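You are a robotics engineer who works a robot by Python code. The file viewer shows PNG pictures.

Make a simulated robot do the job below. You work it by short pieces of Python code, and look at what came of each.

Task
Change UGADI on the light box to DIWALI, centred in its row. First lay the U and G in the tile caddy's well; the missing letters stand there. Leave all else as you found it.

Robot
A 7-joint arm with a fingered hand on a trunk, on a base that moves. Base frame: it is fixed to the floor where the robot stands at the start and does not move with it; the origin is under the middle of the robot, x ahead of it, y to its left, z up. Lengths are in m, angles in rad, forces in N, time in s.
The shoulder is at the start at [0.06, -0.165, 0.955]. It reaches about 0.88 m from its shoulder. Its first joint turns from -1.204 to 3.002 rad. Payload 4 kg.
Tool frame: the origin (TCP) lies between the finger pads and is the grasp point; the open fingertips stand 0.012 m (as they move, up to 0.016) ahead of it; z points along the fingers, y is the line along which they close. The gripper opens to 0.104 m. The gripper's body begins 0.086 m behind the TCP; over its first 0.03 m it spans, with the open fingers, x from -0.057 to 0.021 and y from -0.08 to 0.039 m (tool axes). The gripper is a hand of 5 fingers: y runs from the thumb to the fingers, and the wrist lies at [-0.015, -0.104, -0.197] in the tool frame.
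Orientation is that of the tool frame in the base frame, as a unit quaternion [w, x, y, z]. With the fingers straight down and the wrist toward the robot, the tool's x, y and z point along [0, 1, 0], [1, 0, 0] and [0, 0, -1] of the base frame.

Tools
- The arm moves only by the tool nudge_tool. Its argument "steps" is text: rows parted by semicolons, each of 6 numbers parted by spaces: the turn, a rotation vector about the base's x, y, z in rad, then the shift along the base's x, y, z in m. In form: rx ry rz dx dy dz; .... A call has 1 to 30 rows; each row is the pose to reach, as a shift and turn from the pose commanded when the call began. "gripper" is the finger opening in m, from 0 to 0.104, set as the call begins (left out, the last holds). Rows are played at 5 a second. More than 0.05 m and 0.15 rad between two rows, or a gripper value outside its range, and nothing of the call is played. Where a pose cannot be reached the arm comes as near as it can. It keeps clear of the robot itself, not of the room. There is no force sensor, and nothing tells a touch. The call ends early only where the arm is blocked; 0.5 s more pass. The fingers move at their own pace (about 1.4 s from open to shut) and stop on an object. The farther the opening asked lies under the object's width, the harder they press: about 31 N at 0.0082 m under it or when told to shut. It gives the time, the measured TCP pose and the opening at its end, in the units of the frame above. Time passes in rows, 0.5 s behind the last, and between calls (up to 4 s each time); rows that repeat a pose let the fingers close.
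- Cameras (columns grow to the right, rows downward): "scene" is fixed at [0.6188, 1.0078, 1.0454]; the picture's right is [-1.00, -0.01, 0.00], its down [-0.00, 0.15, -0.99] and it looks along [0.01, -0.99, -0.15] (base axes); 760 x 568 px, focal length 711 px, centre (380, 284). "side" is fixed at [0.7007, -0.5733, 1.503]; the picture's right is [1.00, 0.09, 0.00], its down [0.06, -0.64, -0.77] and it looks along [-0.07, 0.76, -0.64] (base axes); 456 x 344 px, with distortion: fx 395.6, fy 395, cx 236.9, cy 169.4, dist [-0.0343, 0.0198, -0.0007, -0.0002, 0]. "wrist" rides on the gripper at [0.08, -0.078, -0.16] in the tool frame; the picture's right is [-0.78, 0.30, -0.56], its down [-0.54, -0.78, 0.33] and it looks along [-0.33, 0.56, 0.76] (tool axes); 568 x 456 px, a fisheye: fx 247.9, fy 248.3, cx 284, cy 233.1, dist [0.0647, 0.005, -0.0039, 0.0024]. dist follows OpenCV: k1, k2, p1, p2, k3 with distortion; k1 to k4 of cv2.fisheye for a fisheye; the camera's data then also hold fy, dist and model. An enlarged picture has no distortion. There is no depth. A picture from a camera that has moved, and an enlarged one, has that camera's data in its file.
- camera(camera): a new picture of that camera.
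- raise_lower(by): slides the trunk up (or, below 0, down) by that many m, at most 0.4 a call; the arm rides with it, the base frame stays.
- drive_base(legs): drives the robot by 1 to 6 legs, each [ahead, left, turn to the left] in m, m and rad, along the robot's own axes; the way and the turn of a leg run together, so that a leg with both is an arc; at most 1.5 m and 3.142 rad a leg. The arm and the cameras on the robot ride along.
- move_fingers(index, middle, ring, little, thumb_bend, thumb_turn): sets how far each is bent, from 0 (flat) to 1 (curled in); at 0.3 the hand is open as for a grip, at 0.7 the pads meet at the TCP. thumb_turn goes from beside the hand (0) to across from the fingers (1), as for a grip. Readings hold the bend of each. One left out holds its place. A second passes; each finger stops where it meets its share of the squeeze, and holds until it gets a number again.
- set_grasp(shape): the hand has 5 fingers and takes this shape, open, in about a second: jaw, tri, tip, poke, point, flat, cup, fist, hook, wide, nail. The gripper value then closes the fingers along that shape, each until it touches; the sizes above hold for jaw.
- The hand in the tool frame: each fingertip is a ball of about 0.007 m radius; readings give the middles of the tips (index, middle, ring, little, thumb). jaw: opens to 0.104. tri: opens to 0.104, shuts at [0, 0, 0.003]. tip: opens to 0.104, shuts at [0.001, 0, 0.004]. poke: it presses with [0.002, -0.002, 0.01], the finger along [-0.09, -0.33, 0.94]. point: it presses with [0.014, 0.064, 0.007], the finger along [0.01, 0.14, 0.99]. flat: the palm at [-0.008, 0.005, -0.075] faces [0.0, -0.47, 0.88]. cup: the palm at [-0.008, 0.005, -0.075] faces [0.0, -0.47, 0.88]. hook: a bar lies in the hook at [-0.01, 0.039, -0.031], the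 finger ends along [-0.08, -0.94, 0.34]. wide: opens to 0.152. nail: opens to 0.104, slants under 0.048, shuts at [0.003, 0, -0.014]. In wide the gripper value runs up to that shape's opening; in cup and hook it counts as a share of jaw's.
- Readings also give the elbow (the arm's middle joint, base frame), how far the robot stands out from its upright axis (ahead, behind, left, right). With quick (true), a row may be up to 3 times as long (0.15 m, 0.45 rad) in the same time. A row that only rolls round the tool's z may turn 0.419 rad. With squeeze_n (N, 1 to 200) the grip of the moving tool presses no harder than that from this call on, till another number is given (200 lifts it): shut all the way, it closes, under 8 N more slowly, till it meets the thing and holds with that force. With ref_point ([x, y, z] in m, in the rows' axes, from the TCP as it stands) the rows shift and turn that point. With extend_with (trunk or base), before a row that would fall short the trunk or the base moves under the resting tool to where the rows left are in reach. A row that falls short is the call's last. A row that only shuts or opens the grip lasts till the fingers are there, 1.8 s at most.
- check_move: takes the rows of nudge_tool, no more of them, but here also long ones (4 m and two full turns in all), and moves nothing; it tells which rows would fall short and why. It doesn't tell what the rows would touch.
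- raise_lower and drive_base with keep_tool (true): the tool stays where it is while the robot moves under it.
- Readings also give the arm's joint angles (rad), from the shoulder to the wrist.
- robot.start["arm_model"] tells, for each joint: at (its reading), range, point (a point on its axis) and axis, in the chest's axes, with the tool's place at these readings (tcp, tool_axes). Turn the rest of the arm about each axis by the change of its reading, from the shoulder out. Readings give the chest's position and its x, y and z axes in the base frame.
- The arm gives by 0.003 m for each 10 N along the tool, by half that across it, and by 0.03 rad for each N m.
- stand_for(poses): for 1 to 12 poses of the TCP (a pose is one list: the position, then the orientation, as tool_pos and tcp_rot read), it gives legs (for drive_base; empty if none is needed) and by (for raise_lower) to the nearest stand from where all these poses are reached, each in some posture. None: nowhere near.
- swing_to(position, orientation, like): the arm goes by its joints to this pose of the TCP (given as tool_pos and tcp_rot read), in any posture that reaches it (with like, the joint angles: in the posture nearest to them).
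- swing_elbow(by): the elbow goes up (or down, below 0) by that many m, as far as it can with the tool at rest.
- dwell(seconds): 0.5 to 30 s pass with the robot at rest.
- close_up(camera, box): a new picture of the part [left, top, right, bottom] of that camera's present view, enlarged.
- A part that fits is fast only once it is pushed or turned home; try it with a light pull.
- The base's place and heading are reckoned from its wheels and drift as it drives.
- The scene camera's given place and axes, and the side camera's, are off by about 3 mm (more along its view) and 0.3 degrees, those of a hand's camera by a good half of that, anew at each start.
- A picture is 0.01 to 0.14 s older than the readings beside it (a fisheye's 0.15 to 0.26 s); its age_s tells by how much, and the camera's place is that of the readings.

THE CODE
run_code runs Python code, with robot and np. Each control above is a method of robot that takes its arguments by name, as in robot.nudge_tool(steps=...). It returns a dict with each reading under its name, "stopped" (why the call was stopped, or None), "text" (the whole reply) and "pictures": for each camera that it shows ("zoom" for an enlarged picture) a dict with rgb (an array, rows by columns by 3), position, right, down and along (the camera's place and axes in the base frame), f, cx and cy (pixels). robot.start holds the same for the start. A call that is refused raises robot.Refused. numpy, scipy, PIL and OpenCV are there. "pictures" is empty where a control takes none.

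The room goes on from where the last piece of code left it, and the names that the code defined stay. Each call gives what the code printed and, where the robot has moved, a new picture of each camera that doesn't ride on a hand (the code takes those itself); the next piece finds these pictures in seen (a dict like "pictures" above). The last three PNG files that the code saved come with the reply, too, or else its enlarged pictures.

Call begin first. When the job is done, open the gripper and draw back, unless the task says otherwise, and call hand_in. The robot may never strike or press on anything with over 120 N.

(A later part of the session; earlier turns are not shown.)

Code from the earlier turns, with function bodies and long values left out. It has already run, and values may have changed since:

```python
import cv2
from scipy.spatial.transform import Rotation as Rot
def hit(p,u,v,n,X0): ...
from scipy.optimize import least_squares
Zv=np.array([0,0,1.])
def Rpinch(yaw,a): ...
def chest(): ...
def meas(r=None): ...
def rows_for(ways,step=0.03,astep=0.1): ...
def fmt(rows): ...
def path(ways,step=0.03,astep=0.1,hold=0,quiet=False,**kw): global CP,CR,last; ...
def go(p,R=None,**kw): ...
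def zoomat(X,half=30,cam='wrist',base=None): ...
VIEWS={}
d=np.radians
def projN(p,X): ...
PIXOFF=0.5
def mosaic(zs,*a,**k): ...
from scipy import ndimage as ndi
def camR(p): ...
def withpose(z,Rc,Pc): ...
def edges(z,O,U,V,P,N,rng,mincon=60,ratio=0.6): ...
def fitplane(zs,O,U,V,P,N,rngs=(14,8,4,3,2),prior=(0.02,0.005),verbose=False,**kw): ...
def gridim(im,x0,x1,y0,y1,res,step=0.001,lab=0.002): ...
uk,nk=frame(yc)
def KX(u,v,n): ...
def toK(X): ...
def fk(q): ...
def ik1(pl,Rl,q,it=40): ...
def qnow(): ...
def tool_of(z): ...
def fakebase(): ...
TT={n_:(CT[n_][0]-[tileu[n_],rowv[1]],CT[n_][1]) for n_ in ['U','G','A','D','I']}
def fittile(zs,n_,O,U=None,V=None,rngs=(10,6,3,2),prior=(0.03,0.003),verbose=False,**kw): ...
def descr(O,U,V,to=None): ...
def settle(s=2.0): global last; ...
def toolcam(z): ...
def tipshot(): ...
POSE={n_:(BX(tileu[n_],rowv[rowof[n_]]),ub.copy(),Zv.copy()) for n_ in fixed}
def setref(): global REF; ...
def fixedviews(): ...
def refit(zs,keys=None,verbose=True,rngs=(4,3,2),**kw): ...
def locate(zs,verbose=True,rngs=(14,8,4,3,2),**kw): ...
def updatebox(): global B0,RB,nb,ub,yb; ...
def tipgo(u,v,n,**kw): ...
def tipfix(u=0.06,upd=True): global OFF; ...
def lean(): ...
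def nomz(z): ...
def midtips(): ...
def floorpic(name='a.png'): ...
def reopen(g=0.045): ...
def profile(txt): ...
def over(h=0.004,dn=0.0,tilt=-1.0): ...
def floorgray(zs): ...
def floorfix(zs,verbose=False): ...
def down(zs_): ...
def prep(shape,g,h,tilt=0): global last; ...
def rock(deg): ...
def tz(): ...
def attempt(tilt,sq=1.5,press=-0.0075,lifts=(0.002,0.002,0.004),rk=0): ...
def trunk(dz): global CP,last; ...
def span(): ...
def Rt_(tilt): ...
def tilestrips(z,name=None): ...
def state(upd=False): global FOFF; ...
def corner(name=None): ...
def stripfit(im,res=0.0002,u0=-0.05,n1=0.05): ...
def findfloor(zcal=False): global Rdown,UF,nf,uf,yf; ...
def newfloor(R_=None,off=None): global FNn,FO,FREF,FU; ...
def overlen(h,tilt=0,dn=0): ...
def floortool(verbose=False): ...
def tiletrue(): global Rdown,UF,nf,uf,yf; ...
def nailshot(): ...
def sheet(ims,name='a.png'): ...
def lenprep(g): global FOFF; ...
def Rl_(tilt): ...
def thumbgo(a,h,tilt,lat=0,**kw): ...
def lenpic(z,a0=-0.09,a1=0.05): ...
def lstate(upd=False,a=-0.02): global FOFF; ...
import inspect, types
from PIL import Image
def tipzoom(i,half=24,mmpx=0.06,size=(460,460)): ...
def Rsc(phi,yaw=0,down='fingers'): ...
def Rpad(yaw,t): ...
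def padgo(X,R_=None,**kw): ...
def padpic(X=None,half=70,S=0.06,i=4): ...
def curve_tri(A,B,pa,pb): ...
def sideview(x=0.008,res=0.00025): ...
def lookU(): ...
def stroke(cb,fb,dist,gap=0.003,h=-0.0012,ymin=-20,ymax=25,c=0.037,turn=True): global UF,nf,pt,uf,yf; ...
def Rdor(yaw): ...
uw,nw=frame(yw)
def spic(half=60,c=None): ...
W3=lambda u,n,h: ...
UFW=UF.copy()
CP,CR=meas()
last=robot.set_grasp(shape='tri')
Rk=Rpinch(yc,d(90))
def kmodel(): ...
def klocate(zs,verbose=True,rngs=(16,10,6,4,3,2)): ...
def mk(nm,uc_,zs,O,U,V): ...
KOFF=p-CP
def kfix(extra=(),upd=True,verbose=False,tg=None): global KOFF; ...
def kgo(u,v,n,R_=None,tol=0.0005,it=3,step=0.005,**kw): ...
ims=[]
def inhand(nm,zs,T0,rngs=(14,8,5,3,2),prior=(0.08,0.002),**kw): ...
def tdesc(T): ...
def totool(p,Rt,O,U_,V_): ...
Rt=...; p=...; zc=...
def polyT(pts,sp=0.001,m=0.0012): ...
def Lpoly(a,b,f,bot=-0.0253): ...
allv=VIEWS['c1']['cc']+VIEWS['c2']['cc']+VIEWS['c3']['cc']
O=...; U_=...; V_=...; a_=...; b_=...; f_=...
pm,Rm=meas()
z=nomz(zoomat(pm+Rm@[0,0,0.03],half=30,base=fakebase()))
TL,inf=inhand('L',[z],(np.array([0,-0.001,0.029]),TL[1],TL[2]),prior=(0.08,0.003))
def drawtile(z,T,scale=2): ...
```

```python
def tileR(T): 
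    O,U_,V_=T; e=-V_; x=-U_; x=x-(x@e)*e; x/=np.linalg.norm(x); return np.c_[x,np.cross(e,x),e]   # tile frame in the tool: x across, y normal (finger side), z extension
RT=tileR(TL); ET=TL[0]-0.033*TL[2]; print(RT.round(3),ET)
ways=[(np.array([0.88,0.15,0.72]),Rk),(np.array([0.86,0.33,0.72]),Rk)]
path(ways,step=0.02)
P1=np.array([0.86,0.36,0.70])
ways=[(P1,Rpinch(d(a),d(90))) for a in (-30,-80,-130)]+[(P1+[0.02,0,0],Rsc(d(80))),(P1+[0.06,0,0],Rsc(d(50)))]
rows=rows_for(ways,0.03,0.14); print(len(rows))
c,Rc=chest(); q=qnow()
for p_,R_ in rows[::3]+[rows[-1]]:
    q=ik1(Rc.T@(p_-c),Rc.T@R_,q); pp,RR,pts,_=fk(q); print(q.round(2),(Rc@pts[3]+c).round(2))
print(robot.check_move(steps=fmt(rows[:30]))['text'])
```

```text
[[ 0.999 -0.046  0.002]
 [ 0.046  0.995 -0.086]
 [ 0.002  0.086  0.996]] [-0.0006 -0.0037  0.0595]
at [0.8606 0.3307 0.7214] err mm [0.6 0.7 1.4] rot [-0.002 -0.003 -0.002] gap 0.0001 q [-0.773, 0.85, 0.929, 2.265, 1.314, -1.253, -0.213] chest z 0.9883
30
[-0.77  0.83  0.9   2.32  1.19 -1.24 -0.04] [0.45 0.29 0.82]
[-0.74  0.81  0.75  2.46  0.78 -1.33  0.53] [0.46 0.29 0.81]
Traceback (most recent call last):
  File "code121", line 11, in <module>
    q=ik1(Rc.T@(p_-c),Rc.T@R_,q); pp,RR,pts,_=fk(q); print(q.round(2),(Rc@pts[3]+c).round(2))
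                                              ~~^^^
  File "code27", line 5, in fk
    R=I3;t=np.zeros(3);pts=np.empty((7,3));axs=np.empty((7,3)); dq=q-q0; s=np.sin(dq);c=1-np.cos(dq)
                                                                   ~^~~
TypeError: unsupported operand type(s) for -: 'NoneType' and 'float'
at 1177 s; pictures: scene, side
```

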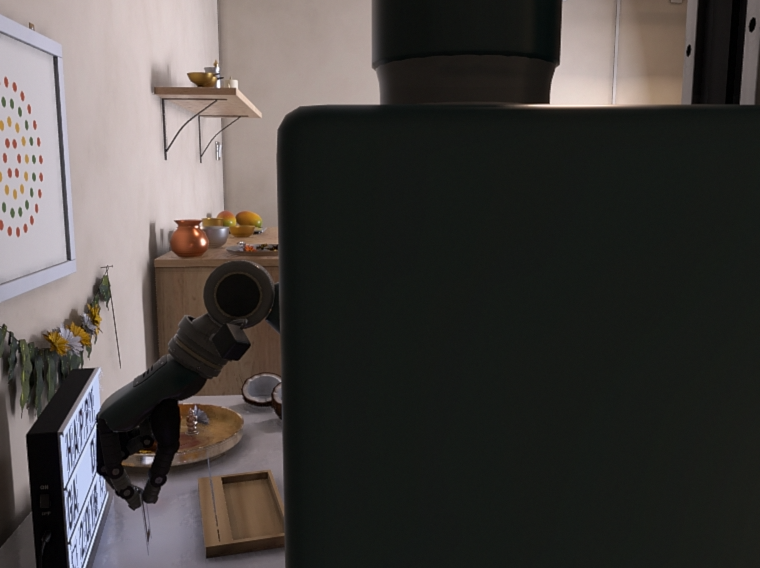

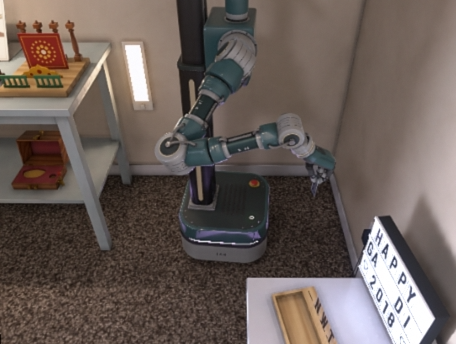

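```python
def sim(ways,every=3,q=None,cz=None,step=0.03,astep=0.14):
    rows=rows_for(ways,step,astep); c,Rc=chest(); q=qnow() if q is None else q
    if cz is not None: c=np.r_[c[:2],cz]
    for i,(p_,R_) in enumerate(rows):
        q=ik1(Rc.T@(p_-c),Rc.T@R_,q)
        if q is None: print('fail at',i,p_); return rows
        if i%every==0 or i==len(rows)-1:
            pp,RR,pts,_=fk(q); print(i,q.round(2),'el',(Rc@pts[3]+c).round(2),'wr',(Rc@pts[5]+c).round(2))
    return rows
P1=np.array([0.90,0.38,0.52])
ways=[(np.array([0.89,0.37,0.62]),Rk),(P1,Rpinch(d(-20),d(90)))]+[(P1,Rpinch(d(a),d(90))) for a in (-75,-130)]+[(P1+[0.02,0,0],Rsc(d(80))),(P1+[0.06,0,0],Rsc(d(50)))]
rows=sim(ways); print(len(rows))
print(robot.check_move(steps=fmt(rows_for(ways,0.2,0.4)))['text'])
```

```text
0 [-0.76  0.85  0.82  2.25  1.25 -1.18 -0.2 ] el [0.46 0.28 0.82] wr [0.77 0.3  0.89]
3 [-0.66  0.85  0.48  2.17  1.03 -1.   -0.14] el [0.48 0.29 0.81] wr [0.79 0.33 0.82]
6 [-0.54  0.62  0.3   2.15  0.53 -1.03  0.24] el [0.47 0.35 0.74] wr [0.79 0.37 0.76]
9 [-0.43  0.34  0.23  2.1   0.1  -1.14  0.51] el [0.48 0.43 0.69] wr [0.8  0.42 0.72]
12 [-0.31  0.13  0.23  2.09 -0.25 -1.33  0.76] el [0.51 0.5  0.66] wr [0.82 0.45 0.72]
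15 [-0.18 -0.03  0.25  2.03 -0.55 -1.5   1.  ] el [0.55 0.55 0.65] wr [0.86 0.48 0.72]
18 [-0.03 -0.14  0.3   1.92 -0.77 -1.67  1.25] el [0.6  0.59 0.65] wr [0.9  0.49 0.72]
21 [ 0.12 -0.2   0.4   1.79 -0.91 -1.83  1.51] el [0.66 0.61 0.66] wr [0.94 0.48 0.72]
24 [ 0.28 -0.23  0.55  1.68 -0.94 -1.95  1.78] el [0.7  0.62 0.67] wr [0.97 0.45 0.72]
27 [ 0.41 -0.25  0.74  1.61 -0.92 -2.01  2.05] el [0.74 0.62 0.69] wr [0.99 0.41 0.73]
30 [ 0.44 -0.32  0.88  1.74 -0.74 -1.88  2.1 ] el [0.75 0.64 0.7 ] wr [0.95 0.4  0.74]
32 [ 0.41 -0.37  0.96  1.84 -0.51 -1.73  2.05] el [0.74 0.66 0.7 ] wr [0.91 0.39 0.74]
33
every row is in reach
fingertips at the last pose, as now bent (base frame): [[0.958, 0.373, 0.513], [0.957, 0.39, 0.514], [0.92, 0.402, 0.572], [0.917, 0.414, 0.577], [0.967, 0.381, 0.522]]
at 1177 s; pictures: scene, side
```

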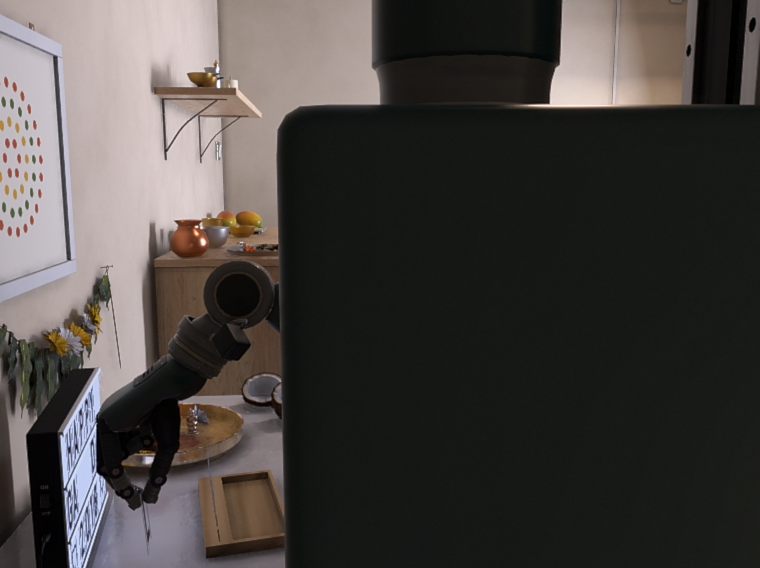

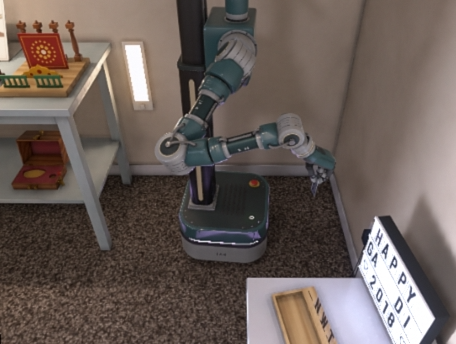

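```python
def Rtl(a,t): return Rot.from_rotvec(d(t)*uw).as_matrix()@Rpinch(d(a),d(90))
print(Rtl(0,20)[:,2])
ways=[(np.array([0.89,0.37,0.62]),Rk),(P1,Rpinch(d(-20),d(90))),(P1+[0.03,0,0],Rtl(-75,12)),(P1+[0.06,0,-0.02],Rtl(-130,28)),(P1+[0.08,-0.01,-0.04],Rsc(d(50)))]
rows=sim(ways,every=5)
assert Rtl(0,20)[0,2]>0
path(ways,step=0.02,astep=0.1); settle(1); print(last['elbow'])
pm,Rm=meas(); z=nomz(zoomat(pm+Rm@[0,0,0.03],half=30,base=fakebase()))
Image.fromarray(drawtile(z,TL,1)).save('a.png')
```

```text
[ 0.3409  0.028  -0.9397]
0 [-0.76  0.85  0.82  2.25  1.25 -1.18 -0.2 ] el [0.46 0.28 0.82] wr [0.77 0.3  0.89]
5 [-0.59  0.71  0.35  2.17  0.69 -1.01  0.13] el [0.47 0.32 0.77] wr [0.79 0.36 0.78]
10 [-0.41  0.27  0.25  2.09  0.04 -1.13  0.58] el [0.49 0.45 0.68] wr [0.8  0.42 0.71]
15 [-0.23 -0.06  0.3   2.04 -0.43 -1.24  0.97] el [0.54 0.56 0.65] wr [0.84 0.47 0.71]
20 [-0.02 -0.26  0.45  1.92 -0.64 -1.35  1.37] el [0.61 0.63 0.66] wr [0.88 0.47 0.7 ]
25 [ 0.2  -0.35  0.67  1.8  -0.66 -1.47  1.78] el [0.68 0.65 0.67] wr [0.92 0.45 0.71]
30 [ 0.42 -0.32  0.99  1.67 -0.48 -1.62  2.1 ] el [0.74 0.64 0.69] wr [0.93 0.38 0.7 ]
at [0.9793 0.37   0.4802] err mm [-0.7  0.   0.2] rot [ 0.005 -0.001  0.003] gap 0.0001 q [0.07, 0.112, 0.396, 1.672, 0.103, -1.731, 2.674] chest z 0.9891
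[0.6387, 0.5041, 0.6537]
at 1188 s; pictures: scene, side, a.png
```

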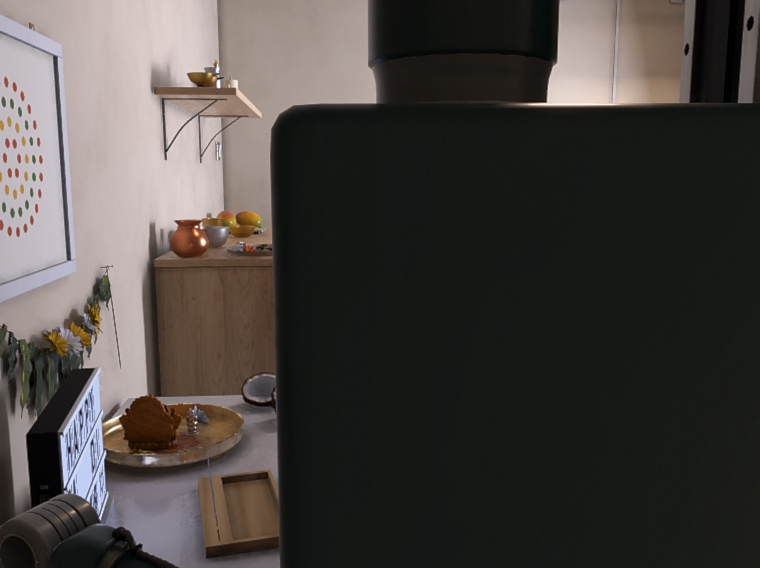

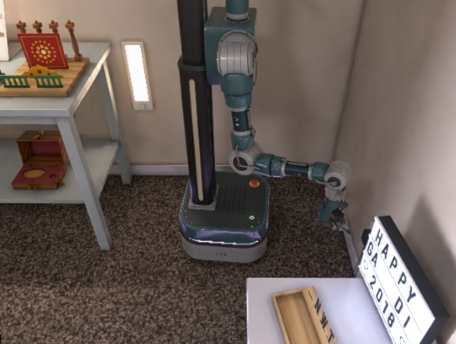

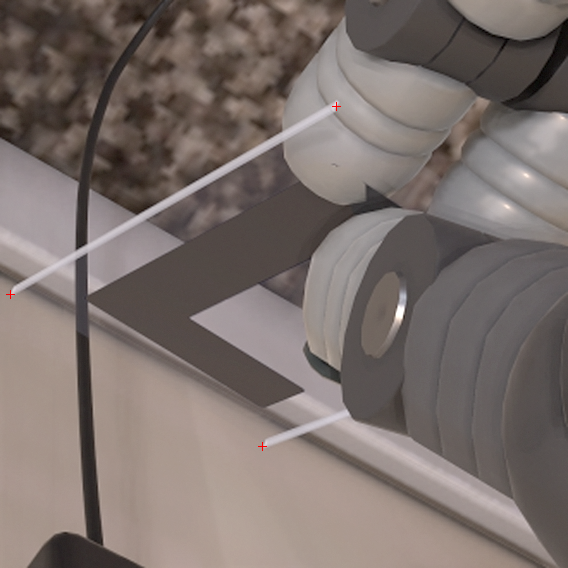

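```python
UF=UFW.copy()
def scoop(u,n,h,phi,yaw=0,roll=0,spin=0,ref=0.0):
    # pose with the point `ref` across the leading edge (mid-thickness) at (u,n,h) from the U's centre
    Rw=Rsc(d(phi),d(yaw)); Rw=Rw@Rot.from_rotvec([0,d(spin),0]).as_matrix()@Rot.from_rotvec([0,0,d(roll)]).as_matrix()
    R_=Rw@RT.T; X=UF+u*uw+n*nw+h*Zv-SOFF
    return X-R_@(ET+ref*RT[:,0]),R_
SOFF=np.zeros(3)
go(np.array([1.02,0.355,0.46]),quiet=True)
trunk(-0.345); settle(0.5); CP,CR=meas(); print(CP,last['elbow'],last['chest position'],qnow())
ways=[scoop(0,-0.06,0.03,45),scoop(0,-0.02,0.001,45),scoop(0,-0.02,0.001,60),scoop(0,0.016,0.001,30)]
rows=sim(ways,every=2); print(robot.check_move(steps=fmt(rows))['text'])
```

```text
[1.0182 0.3547 0.116 ] [0.6748, 0.492, 0.3207] [0.5377, 0.7137, 0.6454] [ 0.18   0.155  0.38   1.457  0.099 -1.637  2.665]
0 [ 0.2   0.16  0.36  1.36  0.09 -1.56  2.65] el [0.68 0.49 0.32] wr [0.98 0.37 0.31]
2 [ 0.29  0.17  0.33  1.13  0.06 -1.4   2.65] el [0.71 0.48 0.33] wr [1.   0.37 0.28]
4 [ 0.49  0.2   0.27  0.82 -0.01 -1.41  2.69] el [0.77 0.48 0.36] wr [1.06 0.37 0.27]
6 [ 0.53  0.21  0.26  0.76 -0.02 -1.38  2.7 ] el [0.78 0.48 0.37] wr [1.07 0.37 0.27]
8 [ 0.37  0.17  0.34  0.93  0.09 -1.16  2.62] el [0.73 0.48 0.34] wr [1.02 0.37 0.25]
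9 [ 0.31  0.16  0.37  0.96  0.17 -1.02  2.56] el [0.72 0.49 0.33] wr [1.   0.37 0.23]
every row is in reach
fingertips at the last pose, as now bent (base frame): [[1.1, 0.347, 0.025], [1.098, 0.364, 0.024], [1.047, 0.376, 0.071], [1.042, 0.388, 0.075], [1.105, 0.356, 0.035]]
at 1194 s; pictures: scene, side
```

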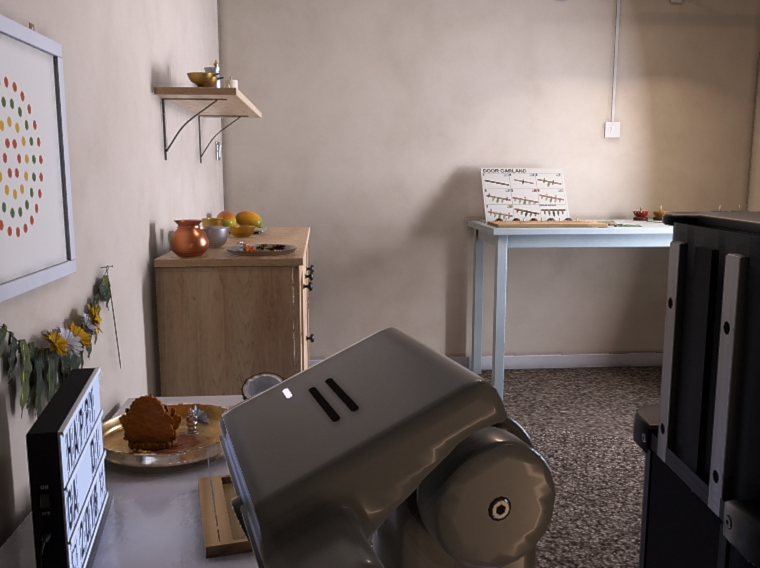

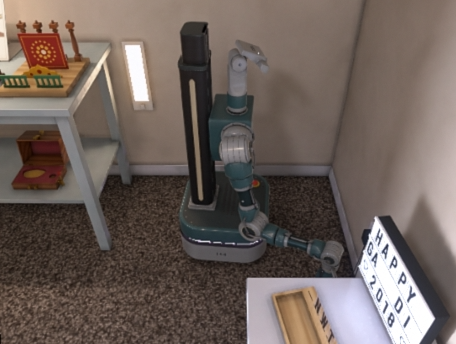

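```python
path([scoop(0,-0.06,0.04,45),scoop(0,-0.03,0.02,45)],step=0.01); settle(1.5)
r=robot.camera(camera='wrist'); Image.fromarray((255*(r['pictures']['wrist']['rgb']/255.)**0.6).astype(np.uint8)).resize((1136,912)).save('a.png')
z=nomz(zoomat(UF-0.015*nw,half=65,base=fakebase()))
im=gridim((255*(mosaic([z],UF+0.0005*Zv,uw,nw,-0.06,0.06,-0.07,0.03,res=0.00015)/255.)**0.6).astype(np.uint8),-0.06,0.06,-0.07,0.03,0.00015,0.005,0.01)
Image.fromarray(im).save('b.png')
try:
    zs=floorfix([z],True); print((zs[0]['position']-z['position'])*1e3)
except Exception as e: print('nofix',e)
```

```text
at [1.0621 0.3505 0.0623] err mm [-1.1 -1.6 -0.8] rot [ 0.003  0.003 -0.004] gap 0.0001 q [0.323, 0.173, 0.335, 1.103, 0.047, -1.407, 2.648] chest z 0.6454
floor pts 93 med 0.27
[-0.6108  2.6006  0.4109]
at 1197 s; pictures: scene, side, a.png, b.png
```

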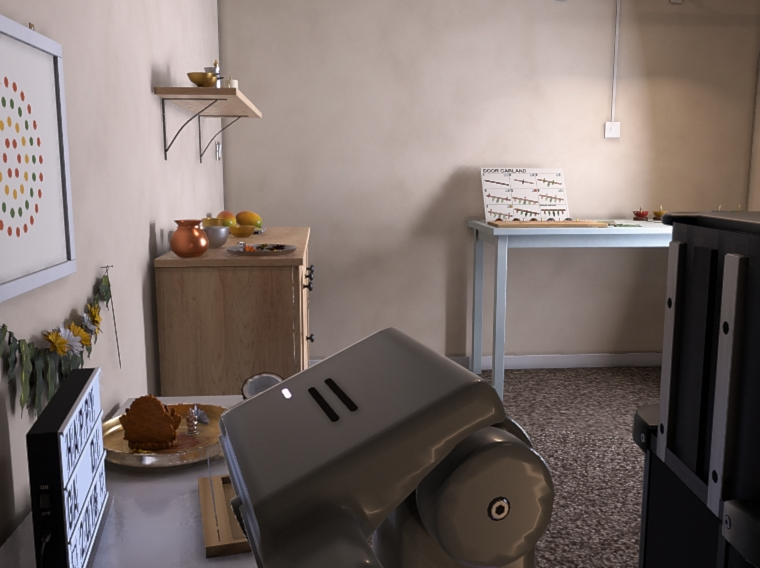

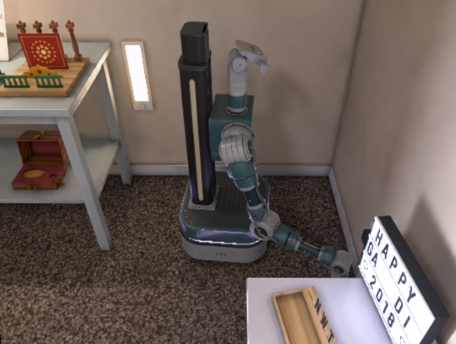

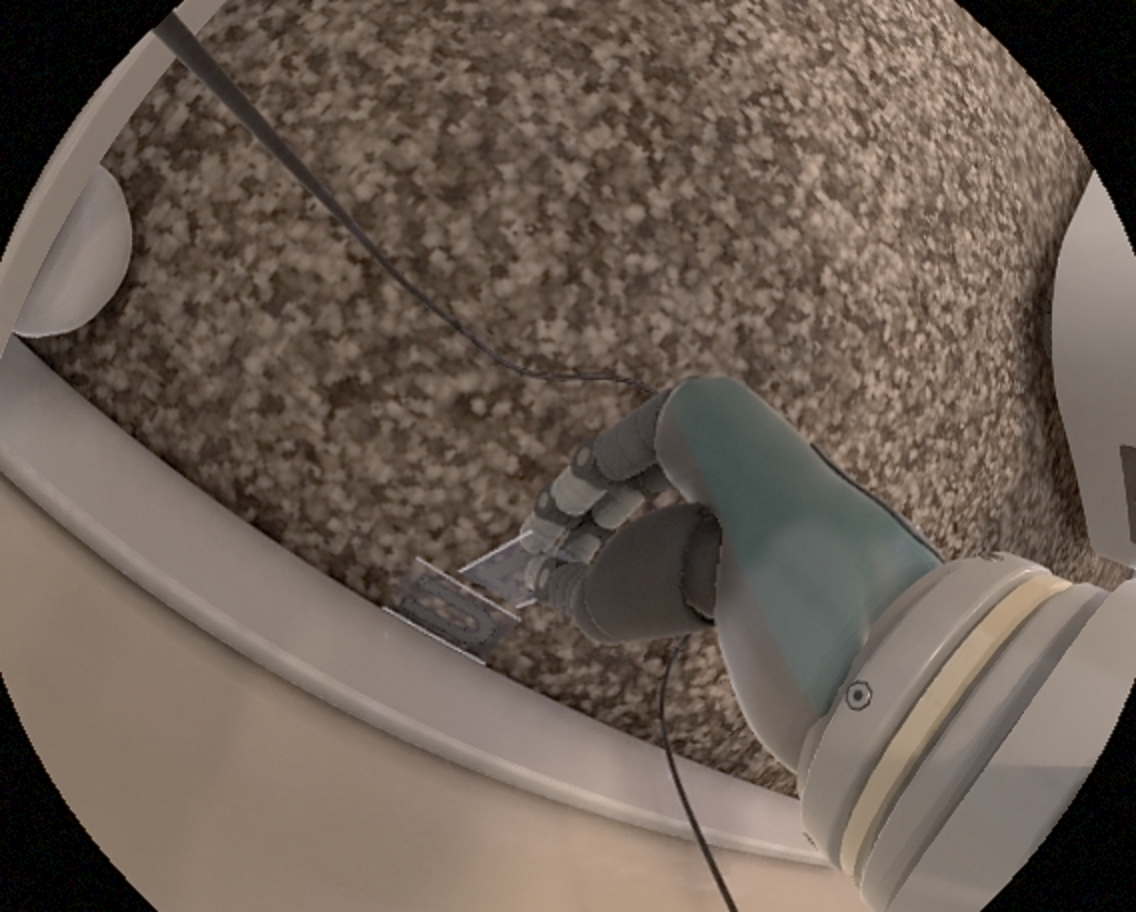

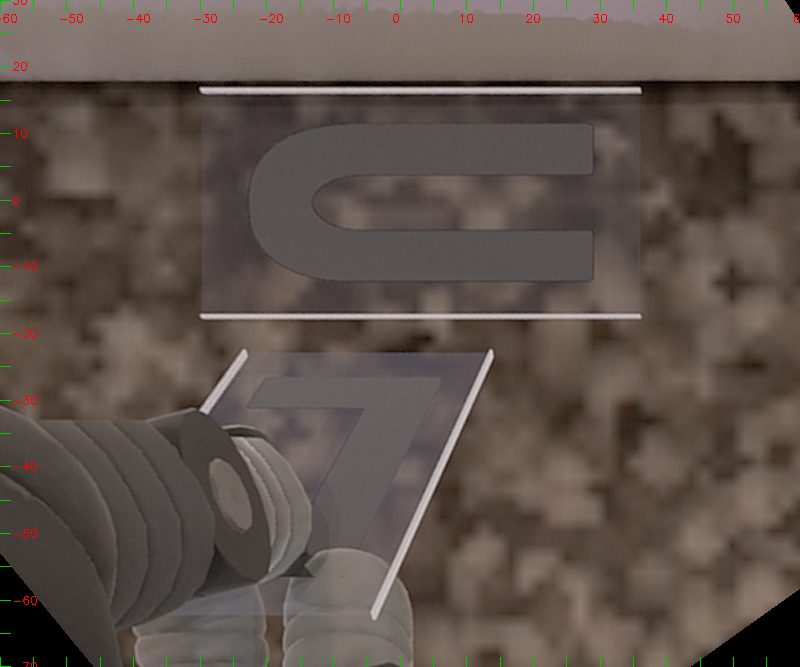

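```python
def ridge(z,X,T,rng=10):
    # bright-line centre near projected points X (tangent T); returns idx, image points, normals
    q=projN(z,X); t=projN(z,X+1e-4*T)-q; t/=np.linalg.norm(t,axis=1)[:,None]; m=np.stack([t[:,1],-t[:,0]],1)
    if 'mn' not in z: z['mn']=ndi.gaussian_filter(np.asarray(z['rgb']).astype(np.float32).min(2),0.6)
    s=np.arange(-rng-4,rng+4.01,0.25); S_=q[:,None]+s[None,:,None]*m[:,None]-PIXOFF
    val=ndi.map_coordinates(z['mn'],[S_[...,1],S_[...,0]],order=1,mode='nearest'); out=[];idx=[]
    for i,v in enumerate(val):
        j=16+np.argmax(v[16:-16]); bg=max(v[max(0,j-24):max(1,j-8)].min(),v[min(len(v)-1,j+8):j+25].min())
        if v[j]-bg<35: continue
        th_=(v[j]+bg)/2; a=j;b=j
        while a>0 and v[a]>th_: a-=1
        while b<len(v)-1 and v[b]>th_: b+=1
        if a==0 or b==len(v)-1 or b-a>36: continue
        sa=s[a]+0.25*(th_-v[a])/(v[a+1]-v[a]); sb=s[b]-0.25*(th_-v[b])/(v[b-1]-v[b]); out.append(q[i]+m[i]*(sa+sb)/2); idx.append(i)
    return np.array(idx,int),np.array(out).reshape(-1,2),m[idx]
def lineend(z,X,T,rng=14):
    q=projN(z,X[None])[0]; t=projN(z,(X+1e-4*T)[None])[0]-q; t/=np.linalg.norm(t); s=np.arange(-rng,rng,0.25); S_=q+s[:,None]*t-PIXOFF
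    v=ndi.map_coordinates(z['mn'],[S_[:,1],S_[:,0]],order=1,mode='nearest'); hi=np.median(v[:12]); lo=np.median(v[-16:])
    if hi-lo<35: return None
    th_=(hi+lo)/2; j=np.nonzero(v<th_)[0]; j=j[j>0][0]; return q+t*(s[j]-0.25*(th_-v[j])/(v[j-1]-v[j])),t
LB=None
def fitL(z,T0,calib=False):
    global LB
    zz=toolcam(z); O0,U0,V0=T0; piv=np.array([0,O0[1]+V0[1]*0.023,0.0035])
    def fr(x): Rm=Rot.from_rotvec(x[:3]).as_matrix(); return piv+Rm@(O0-piv)+x[3:],Rm@U0,Rm@V0
    ab=np.array([(-0.017,v) for v in np.arange(-0.031,0.018,0.002)]+[(0.017,v) for v in np.arange(-0.0315,-0.0235,0.0007)])
    ends=[(-0.017,-0.033),(0.017,-0.033),(-0.017,0.033)]; x=np.zeros(6)
    for it,rng in enumerate((16,8,4,4)):
        O,U_,V_=fr(x); i,q,m=ridge(zz,O+ab[:,:1]*U_+ab[:,1:]*V_,np.tile(V_,(len(ab),1)),rng)
        E=[(k,lineend(zz,O+a*U_+b*V_,np.sign(b)*V_,18 if it<3 else 10)) for k,(a,b) in enumerate(ends)] if it>0 else []; E=[(k,e) for k,e in E if e is not None]
        def rs(x):
            O,U_,V_=fr(x); r1=((projN(zz,O+ab[i,:1]*U_+ab[i,1:]*V_)-q)*m).sum(1)
            r2=np.array([(projN(zz,(O+ends[k][0]*U_+ends[k][1]*V_)[None])[0]-e[0])@e[1] for k,e in E]); return r1,r2
        if calib:
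            if it==0: continue
            r1,r2=rs(x); LB=(np.median(r1[ab[i,0]<0]),np.median(r1[ab[i,0]>0]),{k:r for (k,e),r in zip(E,r2)},zz['f']); print('LB',LB); return T0
        def f(x):
            r1,r2=rs(x); sc=zz['f']/LB[3]; r1=r1-sc*np.where(ab[i,0]<0,LB[0],LB[1]); r2=r2-sc*np.array([LB[2].get(k,0) for k,e in E])
            return np.r_[r1/0.4,r2/0.2,x[:3]/[0.2,0.03,0.05],x[3:]/[0.0003,0.001,0.0007]]
        x=least_squares(f,x,x_scale=1e-3,loss='cauchy',f_scale=2 if it>1 else 10).x
    return fr(x)
TL0=TL
def Uedge(z,rng=16,a0=0.0):
    # lift of the U's near edge, as a turn about its far edge
    us=np.r_[np.arange(-0.031,0.032,0.002)]; F=UF+0.0005*Zv+0.0168*nw; a=a0
    pts=lambda a,i=slice(None): F+us[i,None]*uw+0.0336*(-np.cos(a)*nw+np.sin(a)*Zv)
    for r_ in (rng,5):
        i,q,m=ridge(z,pts(a),np.tile(uw,(len(us),1)),r_)
        if len(i)<5: return np.nan
        a=least_squares(lambda x:((projN(z,pts(x[0],i))-q)*m).sum(1),[a],loss='cauchy').x[0]
    return a
Ua=0.0
def sstate(upd=False,calib=False,S=0.04,pic=True,c=None):
    global SOFF,TL,Ua
    z=nomz(zoomat(UF-0.025*nw if c is None else c,half=60,base=fakebase())); z=withpose(z,camR(z),z['position']+FCOR)
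    z=floorfix([z])[0]; p,Rt=tool_of(z); TL=fitL(z,TL0 if calib else TL,calib); Wm=np.c_[uw,nw,Zv]
    cs=[(p+Rt@(TL[0]-0.033*TL[2]+a*TL[1])-UF)@Wm*1e3 for a in (0.017,-0.017)]; free=[(p+Rt@(ET+a*RT[:,0])-UF)@Wm*1e3 for a in (-0.017,0.017)]
    if upd: SOFF=(p+Rt@ET)-(CP+CR@ET)
    a=Uedge(z,a0=Ua); Ua=0 if np.isnan(a) else a
    dr=Rot.from_matrix(RT.T@tileR(TL)).as_rotvec(); e=Rt@(-TL[2])
    print('L left',cs[0].round(2),'right',cs[1].round(2),'| unbent',((free[0]+free[1])/2).round(2),'cmd',((CP+CR@ET+SOFF-UF)@Wm*1e3).round(1),'| bend',np.degrees(dr).round(1),'slope %.1f'%np.degrees(np.arcsin(-e[2])),'| U lift %.2f'%(33.6*np.sin(a)))
    if pic: return gridim((255*(mosaic([z],UF+0.0005*Zv,uw,nw,-S,S,-0.05,0.03,res=0.00017)/255.)**0.6).astype(np.uint8),-S,S,-0.05,0.03,0.00017,0.005,0.01)
FCOR=np.array([-0.0006,0.0026,0.0004])
ims=[sstate(upd=True,calib=True)]
for h in (0.008,0.002):
    go(*scoop(0,-0.023,h,45),step=0.003,quiet=True); settle(1.5); ims.append(sstate(upd=True))
sheet(ims)
```

```text
LB (np.float64(-0.44379270449278807), np.float64(-0.9750004557427128), {0: np.float64(-0.6256723329424844), 1: np.float64(-0.004084065556537637), 2: np.float64(-1.5731220990419446)}, 1068.2)
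L left [-18.2  -29.45  19.68] right [ 15.8  -29.52  19.56] | unbent [ -1.2  -29.48  19.62] cmd [ -1.2 -29.5  19.6] | bend [0. 0. 0.] slope 45.2 | U lift -0.52
L left [-16.59 -22.65   8.26] right [ 17.41 -22.79   8.13] | unbent [  0.41 -22.67   7.98] cmd [  0.4 -22.7   8. ] | bend [-0.1  0.   0.1] slope 45.2 | U lift -0.54
L left [-17.7  -23.57   2.77] right [ 16.3  -23.55   2.75] | unbent [ -0.47 -23.54   2.56] cmd [ -0.5 -23.5   2.6] | bend [-0.  -0.  -0.2] slope 45.2 | U lift -0.54
at 1202 s; pictures: scene, side, a.png
```

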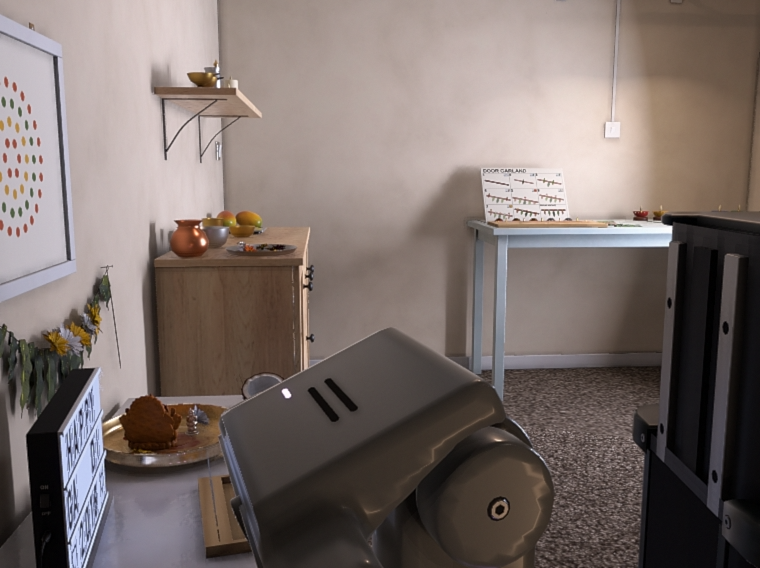

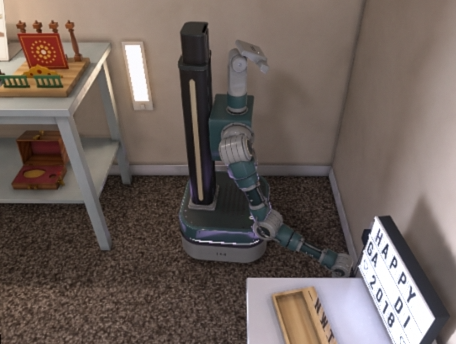

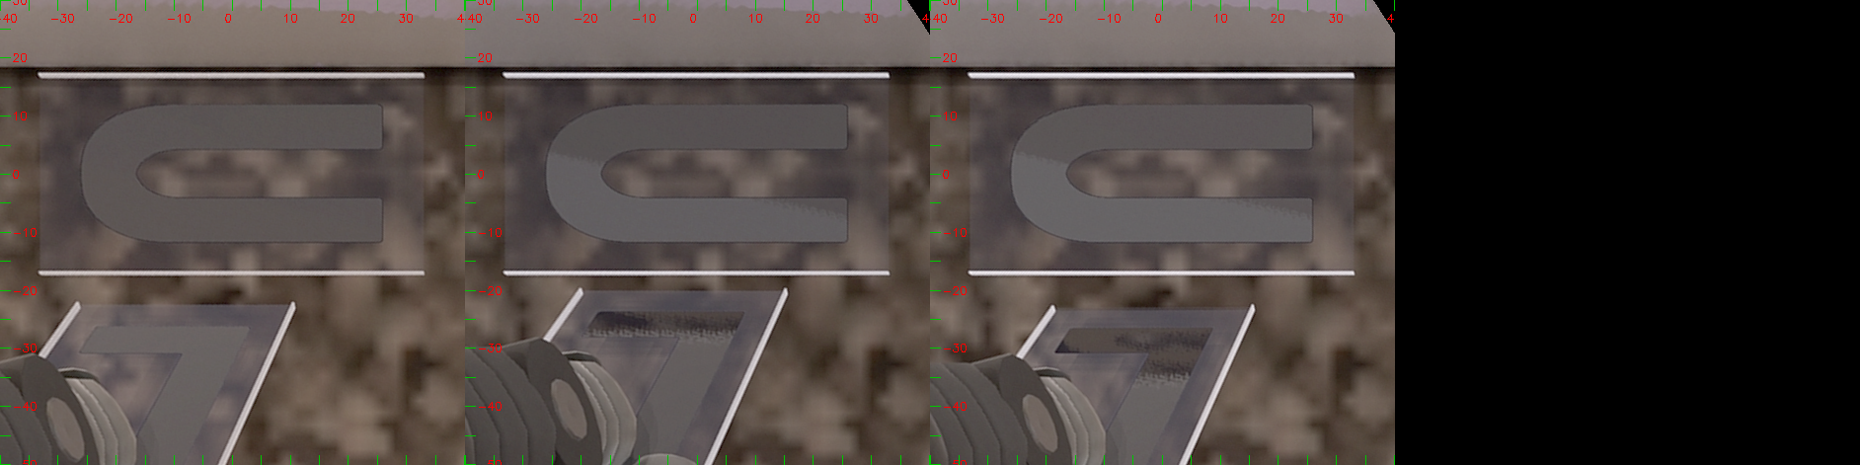

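```python
ims=[]
for h in (0.0005,-0.0005,-0.0015):
    go(*scoop(0,-0.022,h,45),step=0.001,quiet=True); settle(1.2); ims.append(sstate()); print(last['fingertips'][0],last['fingertips'][1],last['fingertips'][4])
go(*scoop(0,-0.022,0.003,45),step=0.001,quiet=True); settle(1.2); ims.append(sstate())
sheet(ims)
```

```text
L left [-17.53 -21.06   1.3 ] right [ 16.47 -21.02   1.3 ] | unbent [ -0.29 -21.01   1.04] cmd [  0.  -22.    0.5] | bend [-0.  -0.  -0.2] slope 45.2 | U lift -0.55
[0.0077, 0.0061, 0.0041] [-0.0086, 0.0061, 0.0041] [-0.0012, -0.0061, 0.0033]
L left [-17.39 -20.47   0.35] right [ 16.61 -20.57   0.24] | unbent [ -0.32 -21.    -0.1 ] cmd [  0.  -22.   -0.5] | bend [0.6 0.  0. ] slope 44.6 | U lift -0.54
[0.0077, 0.0061, 0.0041] [-0.0086, 0.0061, 0.0041] [-0.0003, -0.0058, 0.0033]
L left [-18.22 -19.23   0.52] right [ 15.78 -19.46   0.44] | unbent [ -1.42 -20.87  -1.2 ] cmd [  0.  -22.   -1.5] | bend [2.3 0.2 0.2] slope 42.9 | U lift -0.54
[0.0077, 0.0061, 0.0041] [-0.0086, 0.0061, 0.0041] [-0.0003, -0.0058, 0.0033]
L left [-17.72 -20.69   3.33] right [ 16.28 -20.78   3.25] | unbent [ -0.75 -20.99   2.62] cmd [  0. -22.   3.] | bend [0.4 0.  0. ] slope 44.7 | U lift -0.55
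at 1210 s; pictures: scene, side, a.png
```

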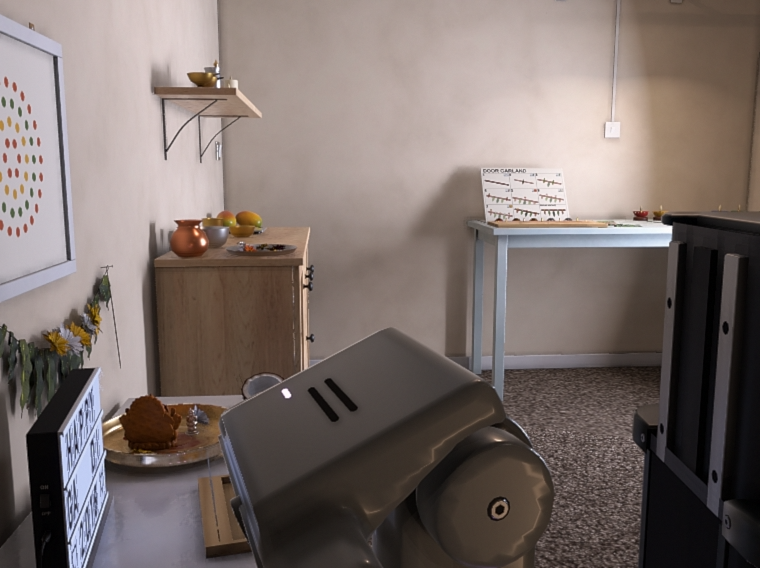

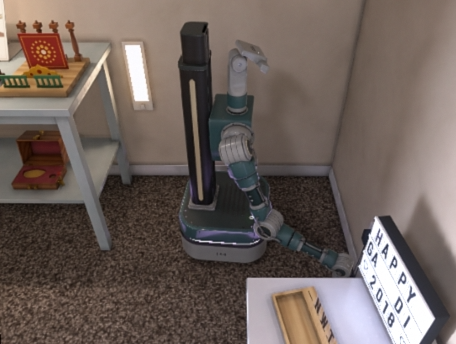

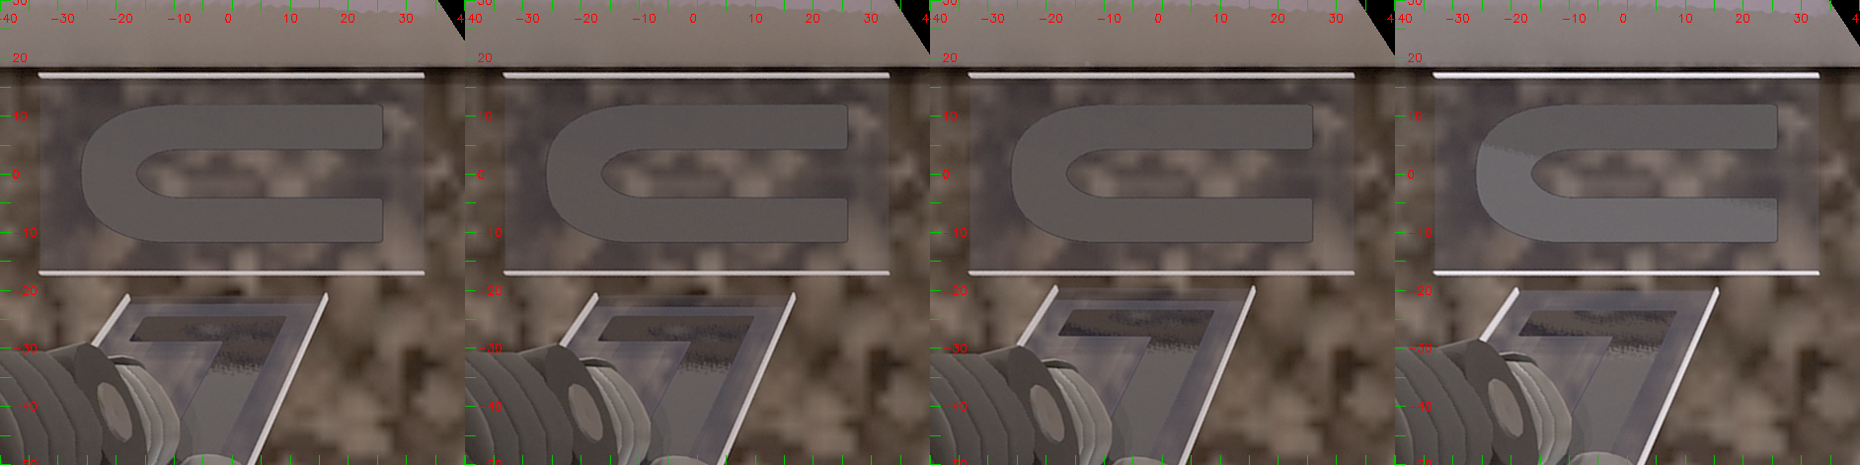

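```python
def scoopA(u,n,h,phi,yaw=0,rho=0,ref=0.017):
    Rw=Rot.from_rotvec(d(yaw)*Zv).as_matrix()@Rot.from_rotvec(-d(rho)*nw).as_matrix()@Rsc(d(phi))   # rho>0: left corner down
    R_=Rw@RT.T; X=UF+u*uw+n*nw+h*Zv-SOFF
    return X-R_@(ET+ref*RT[:,0]),R_
p_,R_=scoopA(0.017,0,0,45,0,7); print('left corner',((p_+R_@(ET-0.017*RT[:,0])+SOFF-UF)@np.c_[uw,nw,Zv]*1e3).round(1))
def kn(al,pe,hk=0.0,phi=45):
    s,c=np.sin(d(phi)),np.cos(d(phi)); n0=0.017-np.sqrt(0.034**2-hk**2)-0.0005*s; h0=hk+0.0005*c
    return n0+al*c+pe*s,h0-al*s+pe*c
PH=45;YA=3
go(*scoopA(0.017,-0.021,0.002,PH,YA),step=0.002,quiet=True); settle(1.2); sstate(upd=True,pic=False)
ims=[]
path([scoopA(0.017,-0.020,-0.0006,PH,YA),scoopA(0.017,*kn(0.001,-0.001),PH,YA)],step=0.001,quiet=True); settle(0.8); ims.append(sstate())
go(*scoopA(0.017,*kn(0.001,0.003),PH,YA),step=0.001,quiet=True); settle(0.8); ims.append(sstate())
go(*scoopA(0.017,*kn(0.0,0.003,0.002),PH,YA),step=0.001,quiet=True); settle(0.5); ims.append(sstate())
go(*scoopA(0.017,*kn(0.0,0.003,0.006),PH,YA),step=0.001,quiet=True); settle(0.5); ims.append(sstate())
sheet(ims)
```

```text
left corner [-16.7   0.   -4.1]
L left [-18.15 -20.92   2.86] right [ 15.81 -19.1    2.72] | unbent [ -1.21 -20.3    2.14] cmd [ -1.2 -20.3   2.1] | bend [ 0.4  0.  -0. ] slope 44.7 | U lift -0.56
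L left [-15.61 -19.69   2.46] right [ 18.32 -17.62   2.74] | unbent [  0.43 -18.6   -0.94] cmd [  0.  -18.2  -1.1] | bend [ 1.4  0.3 -0.8] slope 43.6 | U lift -0.52
L left [-15.51 -19.5    2.58] right [ 18.43 -17.5    2.55] | unbent [  0.66 -15.73   1.69] cmd [  0.  -15.4   1.8] | bend [-2.7 -0.  -0.3] slope 47.6 | U lift -0.55
L left [-16.54 -17.28   2.04] right [ 17.44 -16.04   1.69] | unbent [  0.93 -16.85   4.6 ] cmd [  0.  -16.1   4.5] | bend [-0.7  0.5  0.9] slope 45.8 | U lift -0.75
L left [-17.56 -17.22   6.93] right [ 16.4  -15.94   5.94] | unbent [  0.53 -16.27   8.67] cmd [  0.  -15.6   8.5] | bend [-1.2 -0.3  1.6] slope 46.2 | U lift -0.76
at 1220 s; pictures: scene, side, a.png
```

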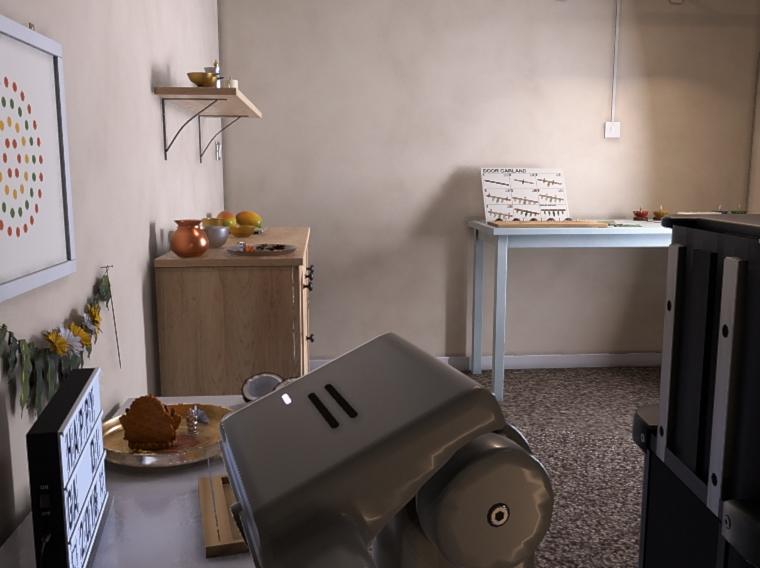

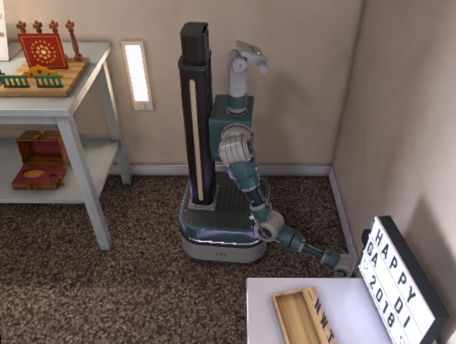

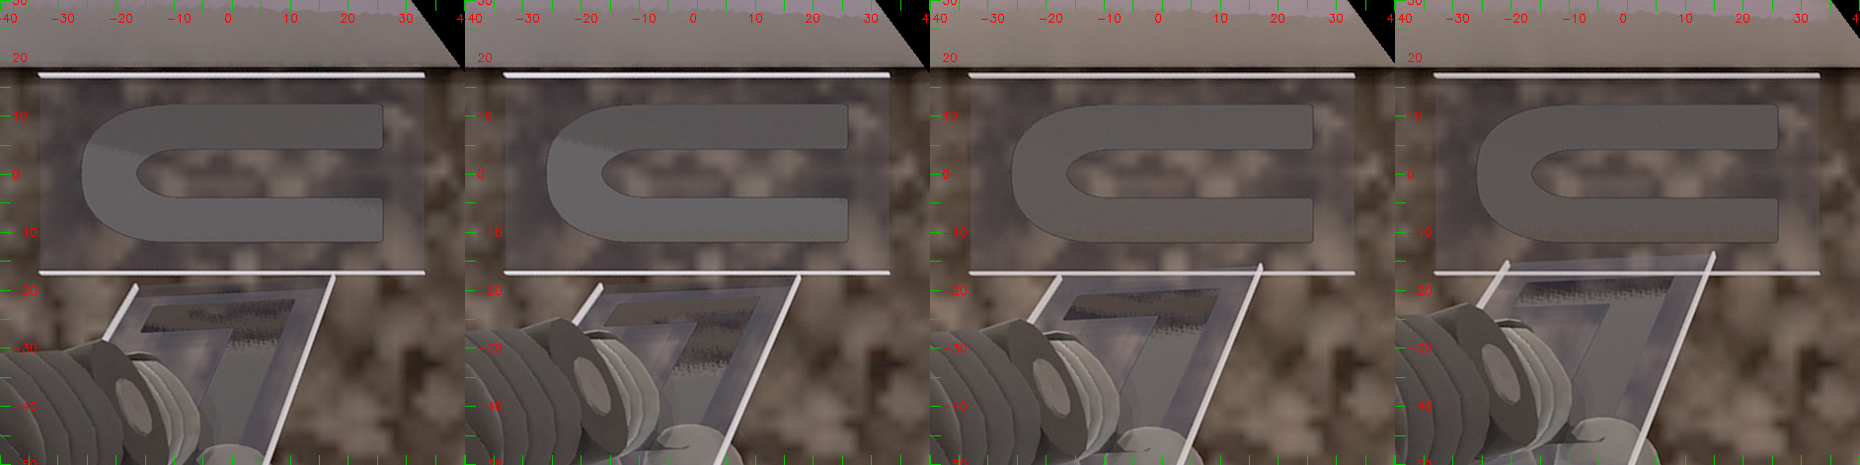

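```python
src=inspect.getsource(fitL).replace("x[3:]/[0.0003,0.001,0.0007]","x[3:]/[0.0001,0.0002,0.0001]").replace("r2/0.2","r2/0.5"); exec(src)
def sstate(upd=False,S=0.04,pic=True,c=None,zoom=None):
    global SOFF,TL,Ua,ZL
    z=nomz(zoomat(UF-0.025*nw if c is None else c,half=60,base=fakebase())); z0=withpose(z,camR(z),z['position']+FCOR)
    z=floorfix([z0])[0]; ZL=z; p,Rt=tool_of(z); TL=fitL(z,TL); Wm=np.c_[uw,nw,Zv]
    cs=[(p+Rt@(TL[0]-0.033*TL[2]+a*TL[1])-UF)@Wm*1e3 for a in (0.017,-0.017)]
    if upd: SOFF=(p+Rt@ET)-(CP+CR@ET)
    a=Uedge(z,a0=Ua); Ua=0 if np.isnan(a) else a
    dr=Rot.from_matrix(RT.T@tileR(TL)).as_rotvec(); e=Rt@(-TL[2])
    print('L left',cs[0].round(2),'right',cs[1].round(2),'| err',((p+Rt@ET-CP-CR@ET-SOFF)@Wm*1e3).round(1),'| bend',np.degrees(dr).round(1),'slope %.1f'%np.degrees(np.arcsin(-e[2])),'| U lift %.2f'%(33.6*np.sin(a)+0.54))
    if zoom is not None:
        z2=zoomat(UF+zoom[0]*uw+zoom[1]*nw,half=16,base=fakebase()); z2=withpose(z2,camR(z)@camR(nomz(z0) if False else z0).T@camR(nomz(z2)),z['position'])
        return gridim((255*(mosaic([z2],UF+0.0005*Zv,uw,nw,zoom[0]-0.009,zoom[0]+0.009,zoom[1]-0.009,zoom[1]+0.009,res=0.00004)/255.)**0.6).astype(np.uint8),zoom[0]-0.009,zoom[0]+0.009,zoom[1]-0.009,zoom[1]+0.009,0.00004,0.001,0.005)
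    if pic: return gridim((255*(mosaic([z],UF+0.0005*Zv,uw,nw,-S,S,-0.05,0.03,res=0.00017)/255.)**0.6).astype(np.uint8),-S,S,-0.05,0.03,0.00017,0.005,0.01)
go(*scoopA(0.017,-0.024,0.008,PH,YA),step=0.003,quiet=True); go(*scoopA(0.017,-0.022,0.003,PH,YA),step=0.003,quiet=True); settle(1.2)
TL=TL0; sstate(upd=True,pic=False); print(tdesc(TL0)); print(tdesc(TL))
LL=0.056
def kn(comp,beta,hk=0.0,phi=45):
    pa=d(phi+beta); n0=0.017-np.sqrt(0.034**2-hk**2)-0.0005*np.sin(pa); h0=hk+0.0005*np.cos(pa)
    qn,qh=n0-(LL-comp)*np.cos(pa),h0+(LL-comp)*np.sin(pa)
    return qn+LL*np.cos(d(phi)),qh-LL*np.sin(d(phi))
ims=[]; RH=-1.0; Z=(0.017,-0.017)
path([scoopA(0.017,-0.020,-0.0006,PH,YA,RH),scoopA(0.017,*kn(0.0008,-1),PH,YA,RH)],step=0.001,quiet=True); settle(0.8); ims.append(sstate(zoom=Z))
path([scoopA(0.017,*kn(0.0008,b),PH,YA,RH) for b in (2,4,6,8,10,12)],step=0.003,quiet=True); settle(0.8); ims.append(sstate(zoom=Z))
go(*scoopA(0.017,*kn(0.0,12,0.001),PH,YA,RH),step=0.001,quiet=True); settle(0.5); ims.append(sstate(zoom=Z))
go(*scoopA(0.017,*kn(0.0,12,0.004),PH,YA,RH),step=0.001,quiet=True); settle(0.5); ims.append(sstate(zoom=Z))
sheet(ims)
```

```text
L left [-16.56 -24.82   3.02] right [ 17.4  -23.26   2.38] | err [ 0. -0.  0.] | bend [-1.  -0.3  0.9] slope 46.1 | U lift -0.14
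O [-0.68 -0.91 26.58]  U [-0.999 -0.046 -0.002] V [-0.002  0.086 -0.996]
O [-0.93 -0.66 26.58]  U [-0.998 -0.061 -0.008] V [ 0.003  0.069 -0.998]
L left [-16.25 -18.04   0.79] right [ 17.72 -16.66   0.09] | err [ 0.6 -0.3 -0.5] | bend [2.1 0.3 0.8] slope 43.0 | U lift 0.03
L left [-16.21  -7.25   8.71] right [17.63 -8.75  5.85] | err [-0.2  1.1  0.2] | bend [-0.4  1.1  6.8] slope 45.5 | U lift 0.01
L left [-15.98 -17.87   2.21] right [ 17.99 -16.53   2.02] | err [-0.1  0.4 -0. ] | bend [-11.1   0.9   0.3] slope 56.2 | U lift 2.20
L left [-15.91 -17.11   6.07] right [ 18.07 -16.2    5.61] | err [-0.1 -0.5 -0.1] | bend [-10.    1.1   1.2] slope 54.9 | U lift 5.65
at 1230 s; pictures: scene, side, a.png
```

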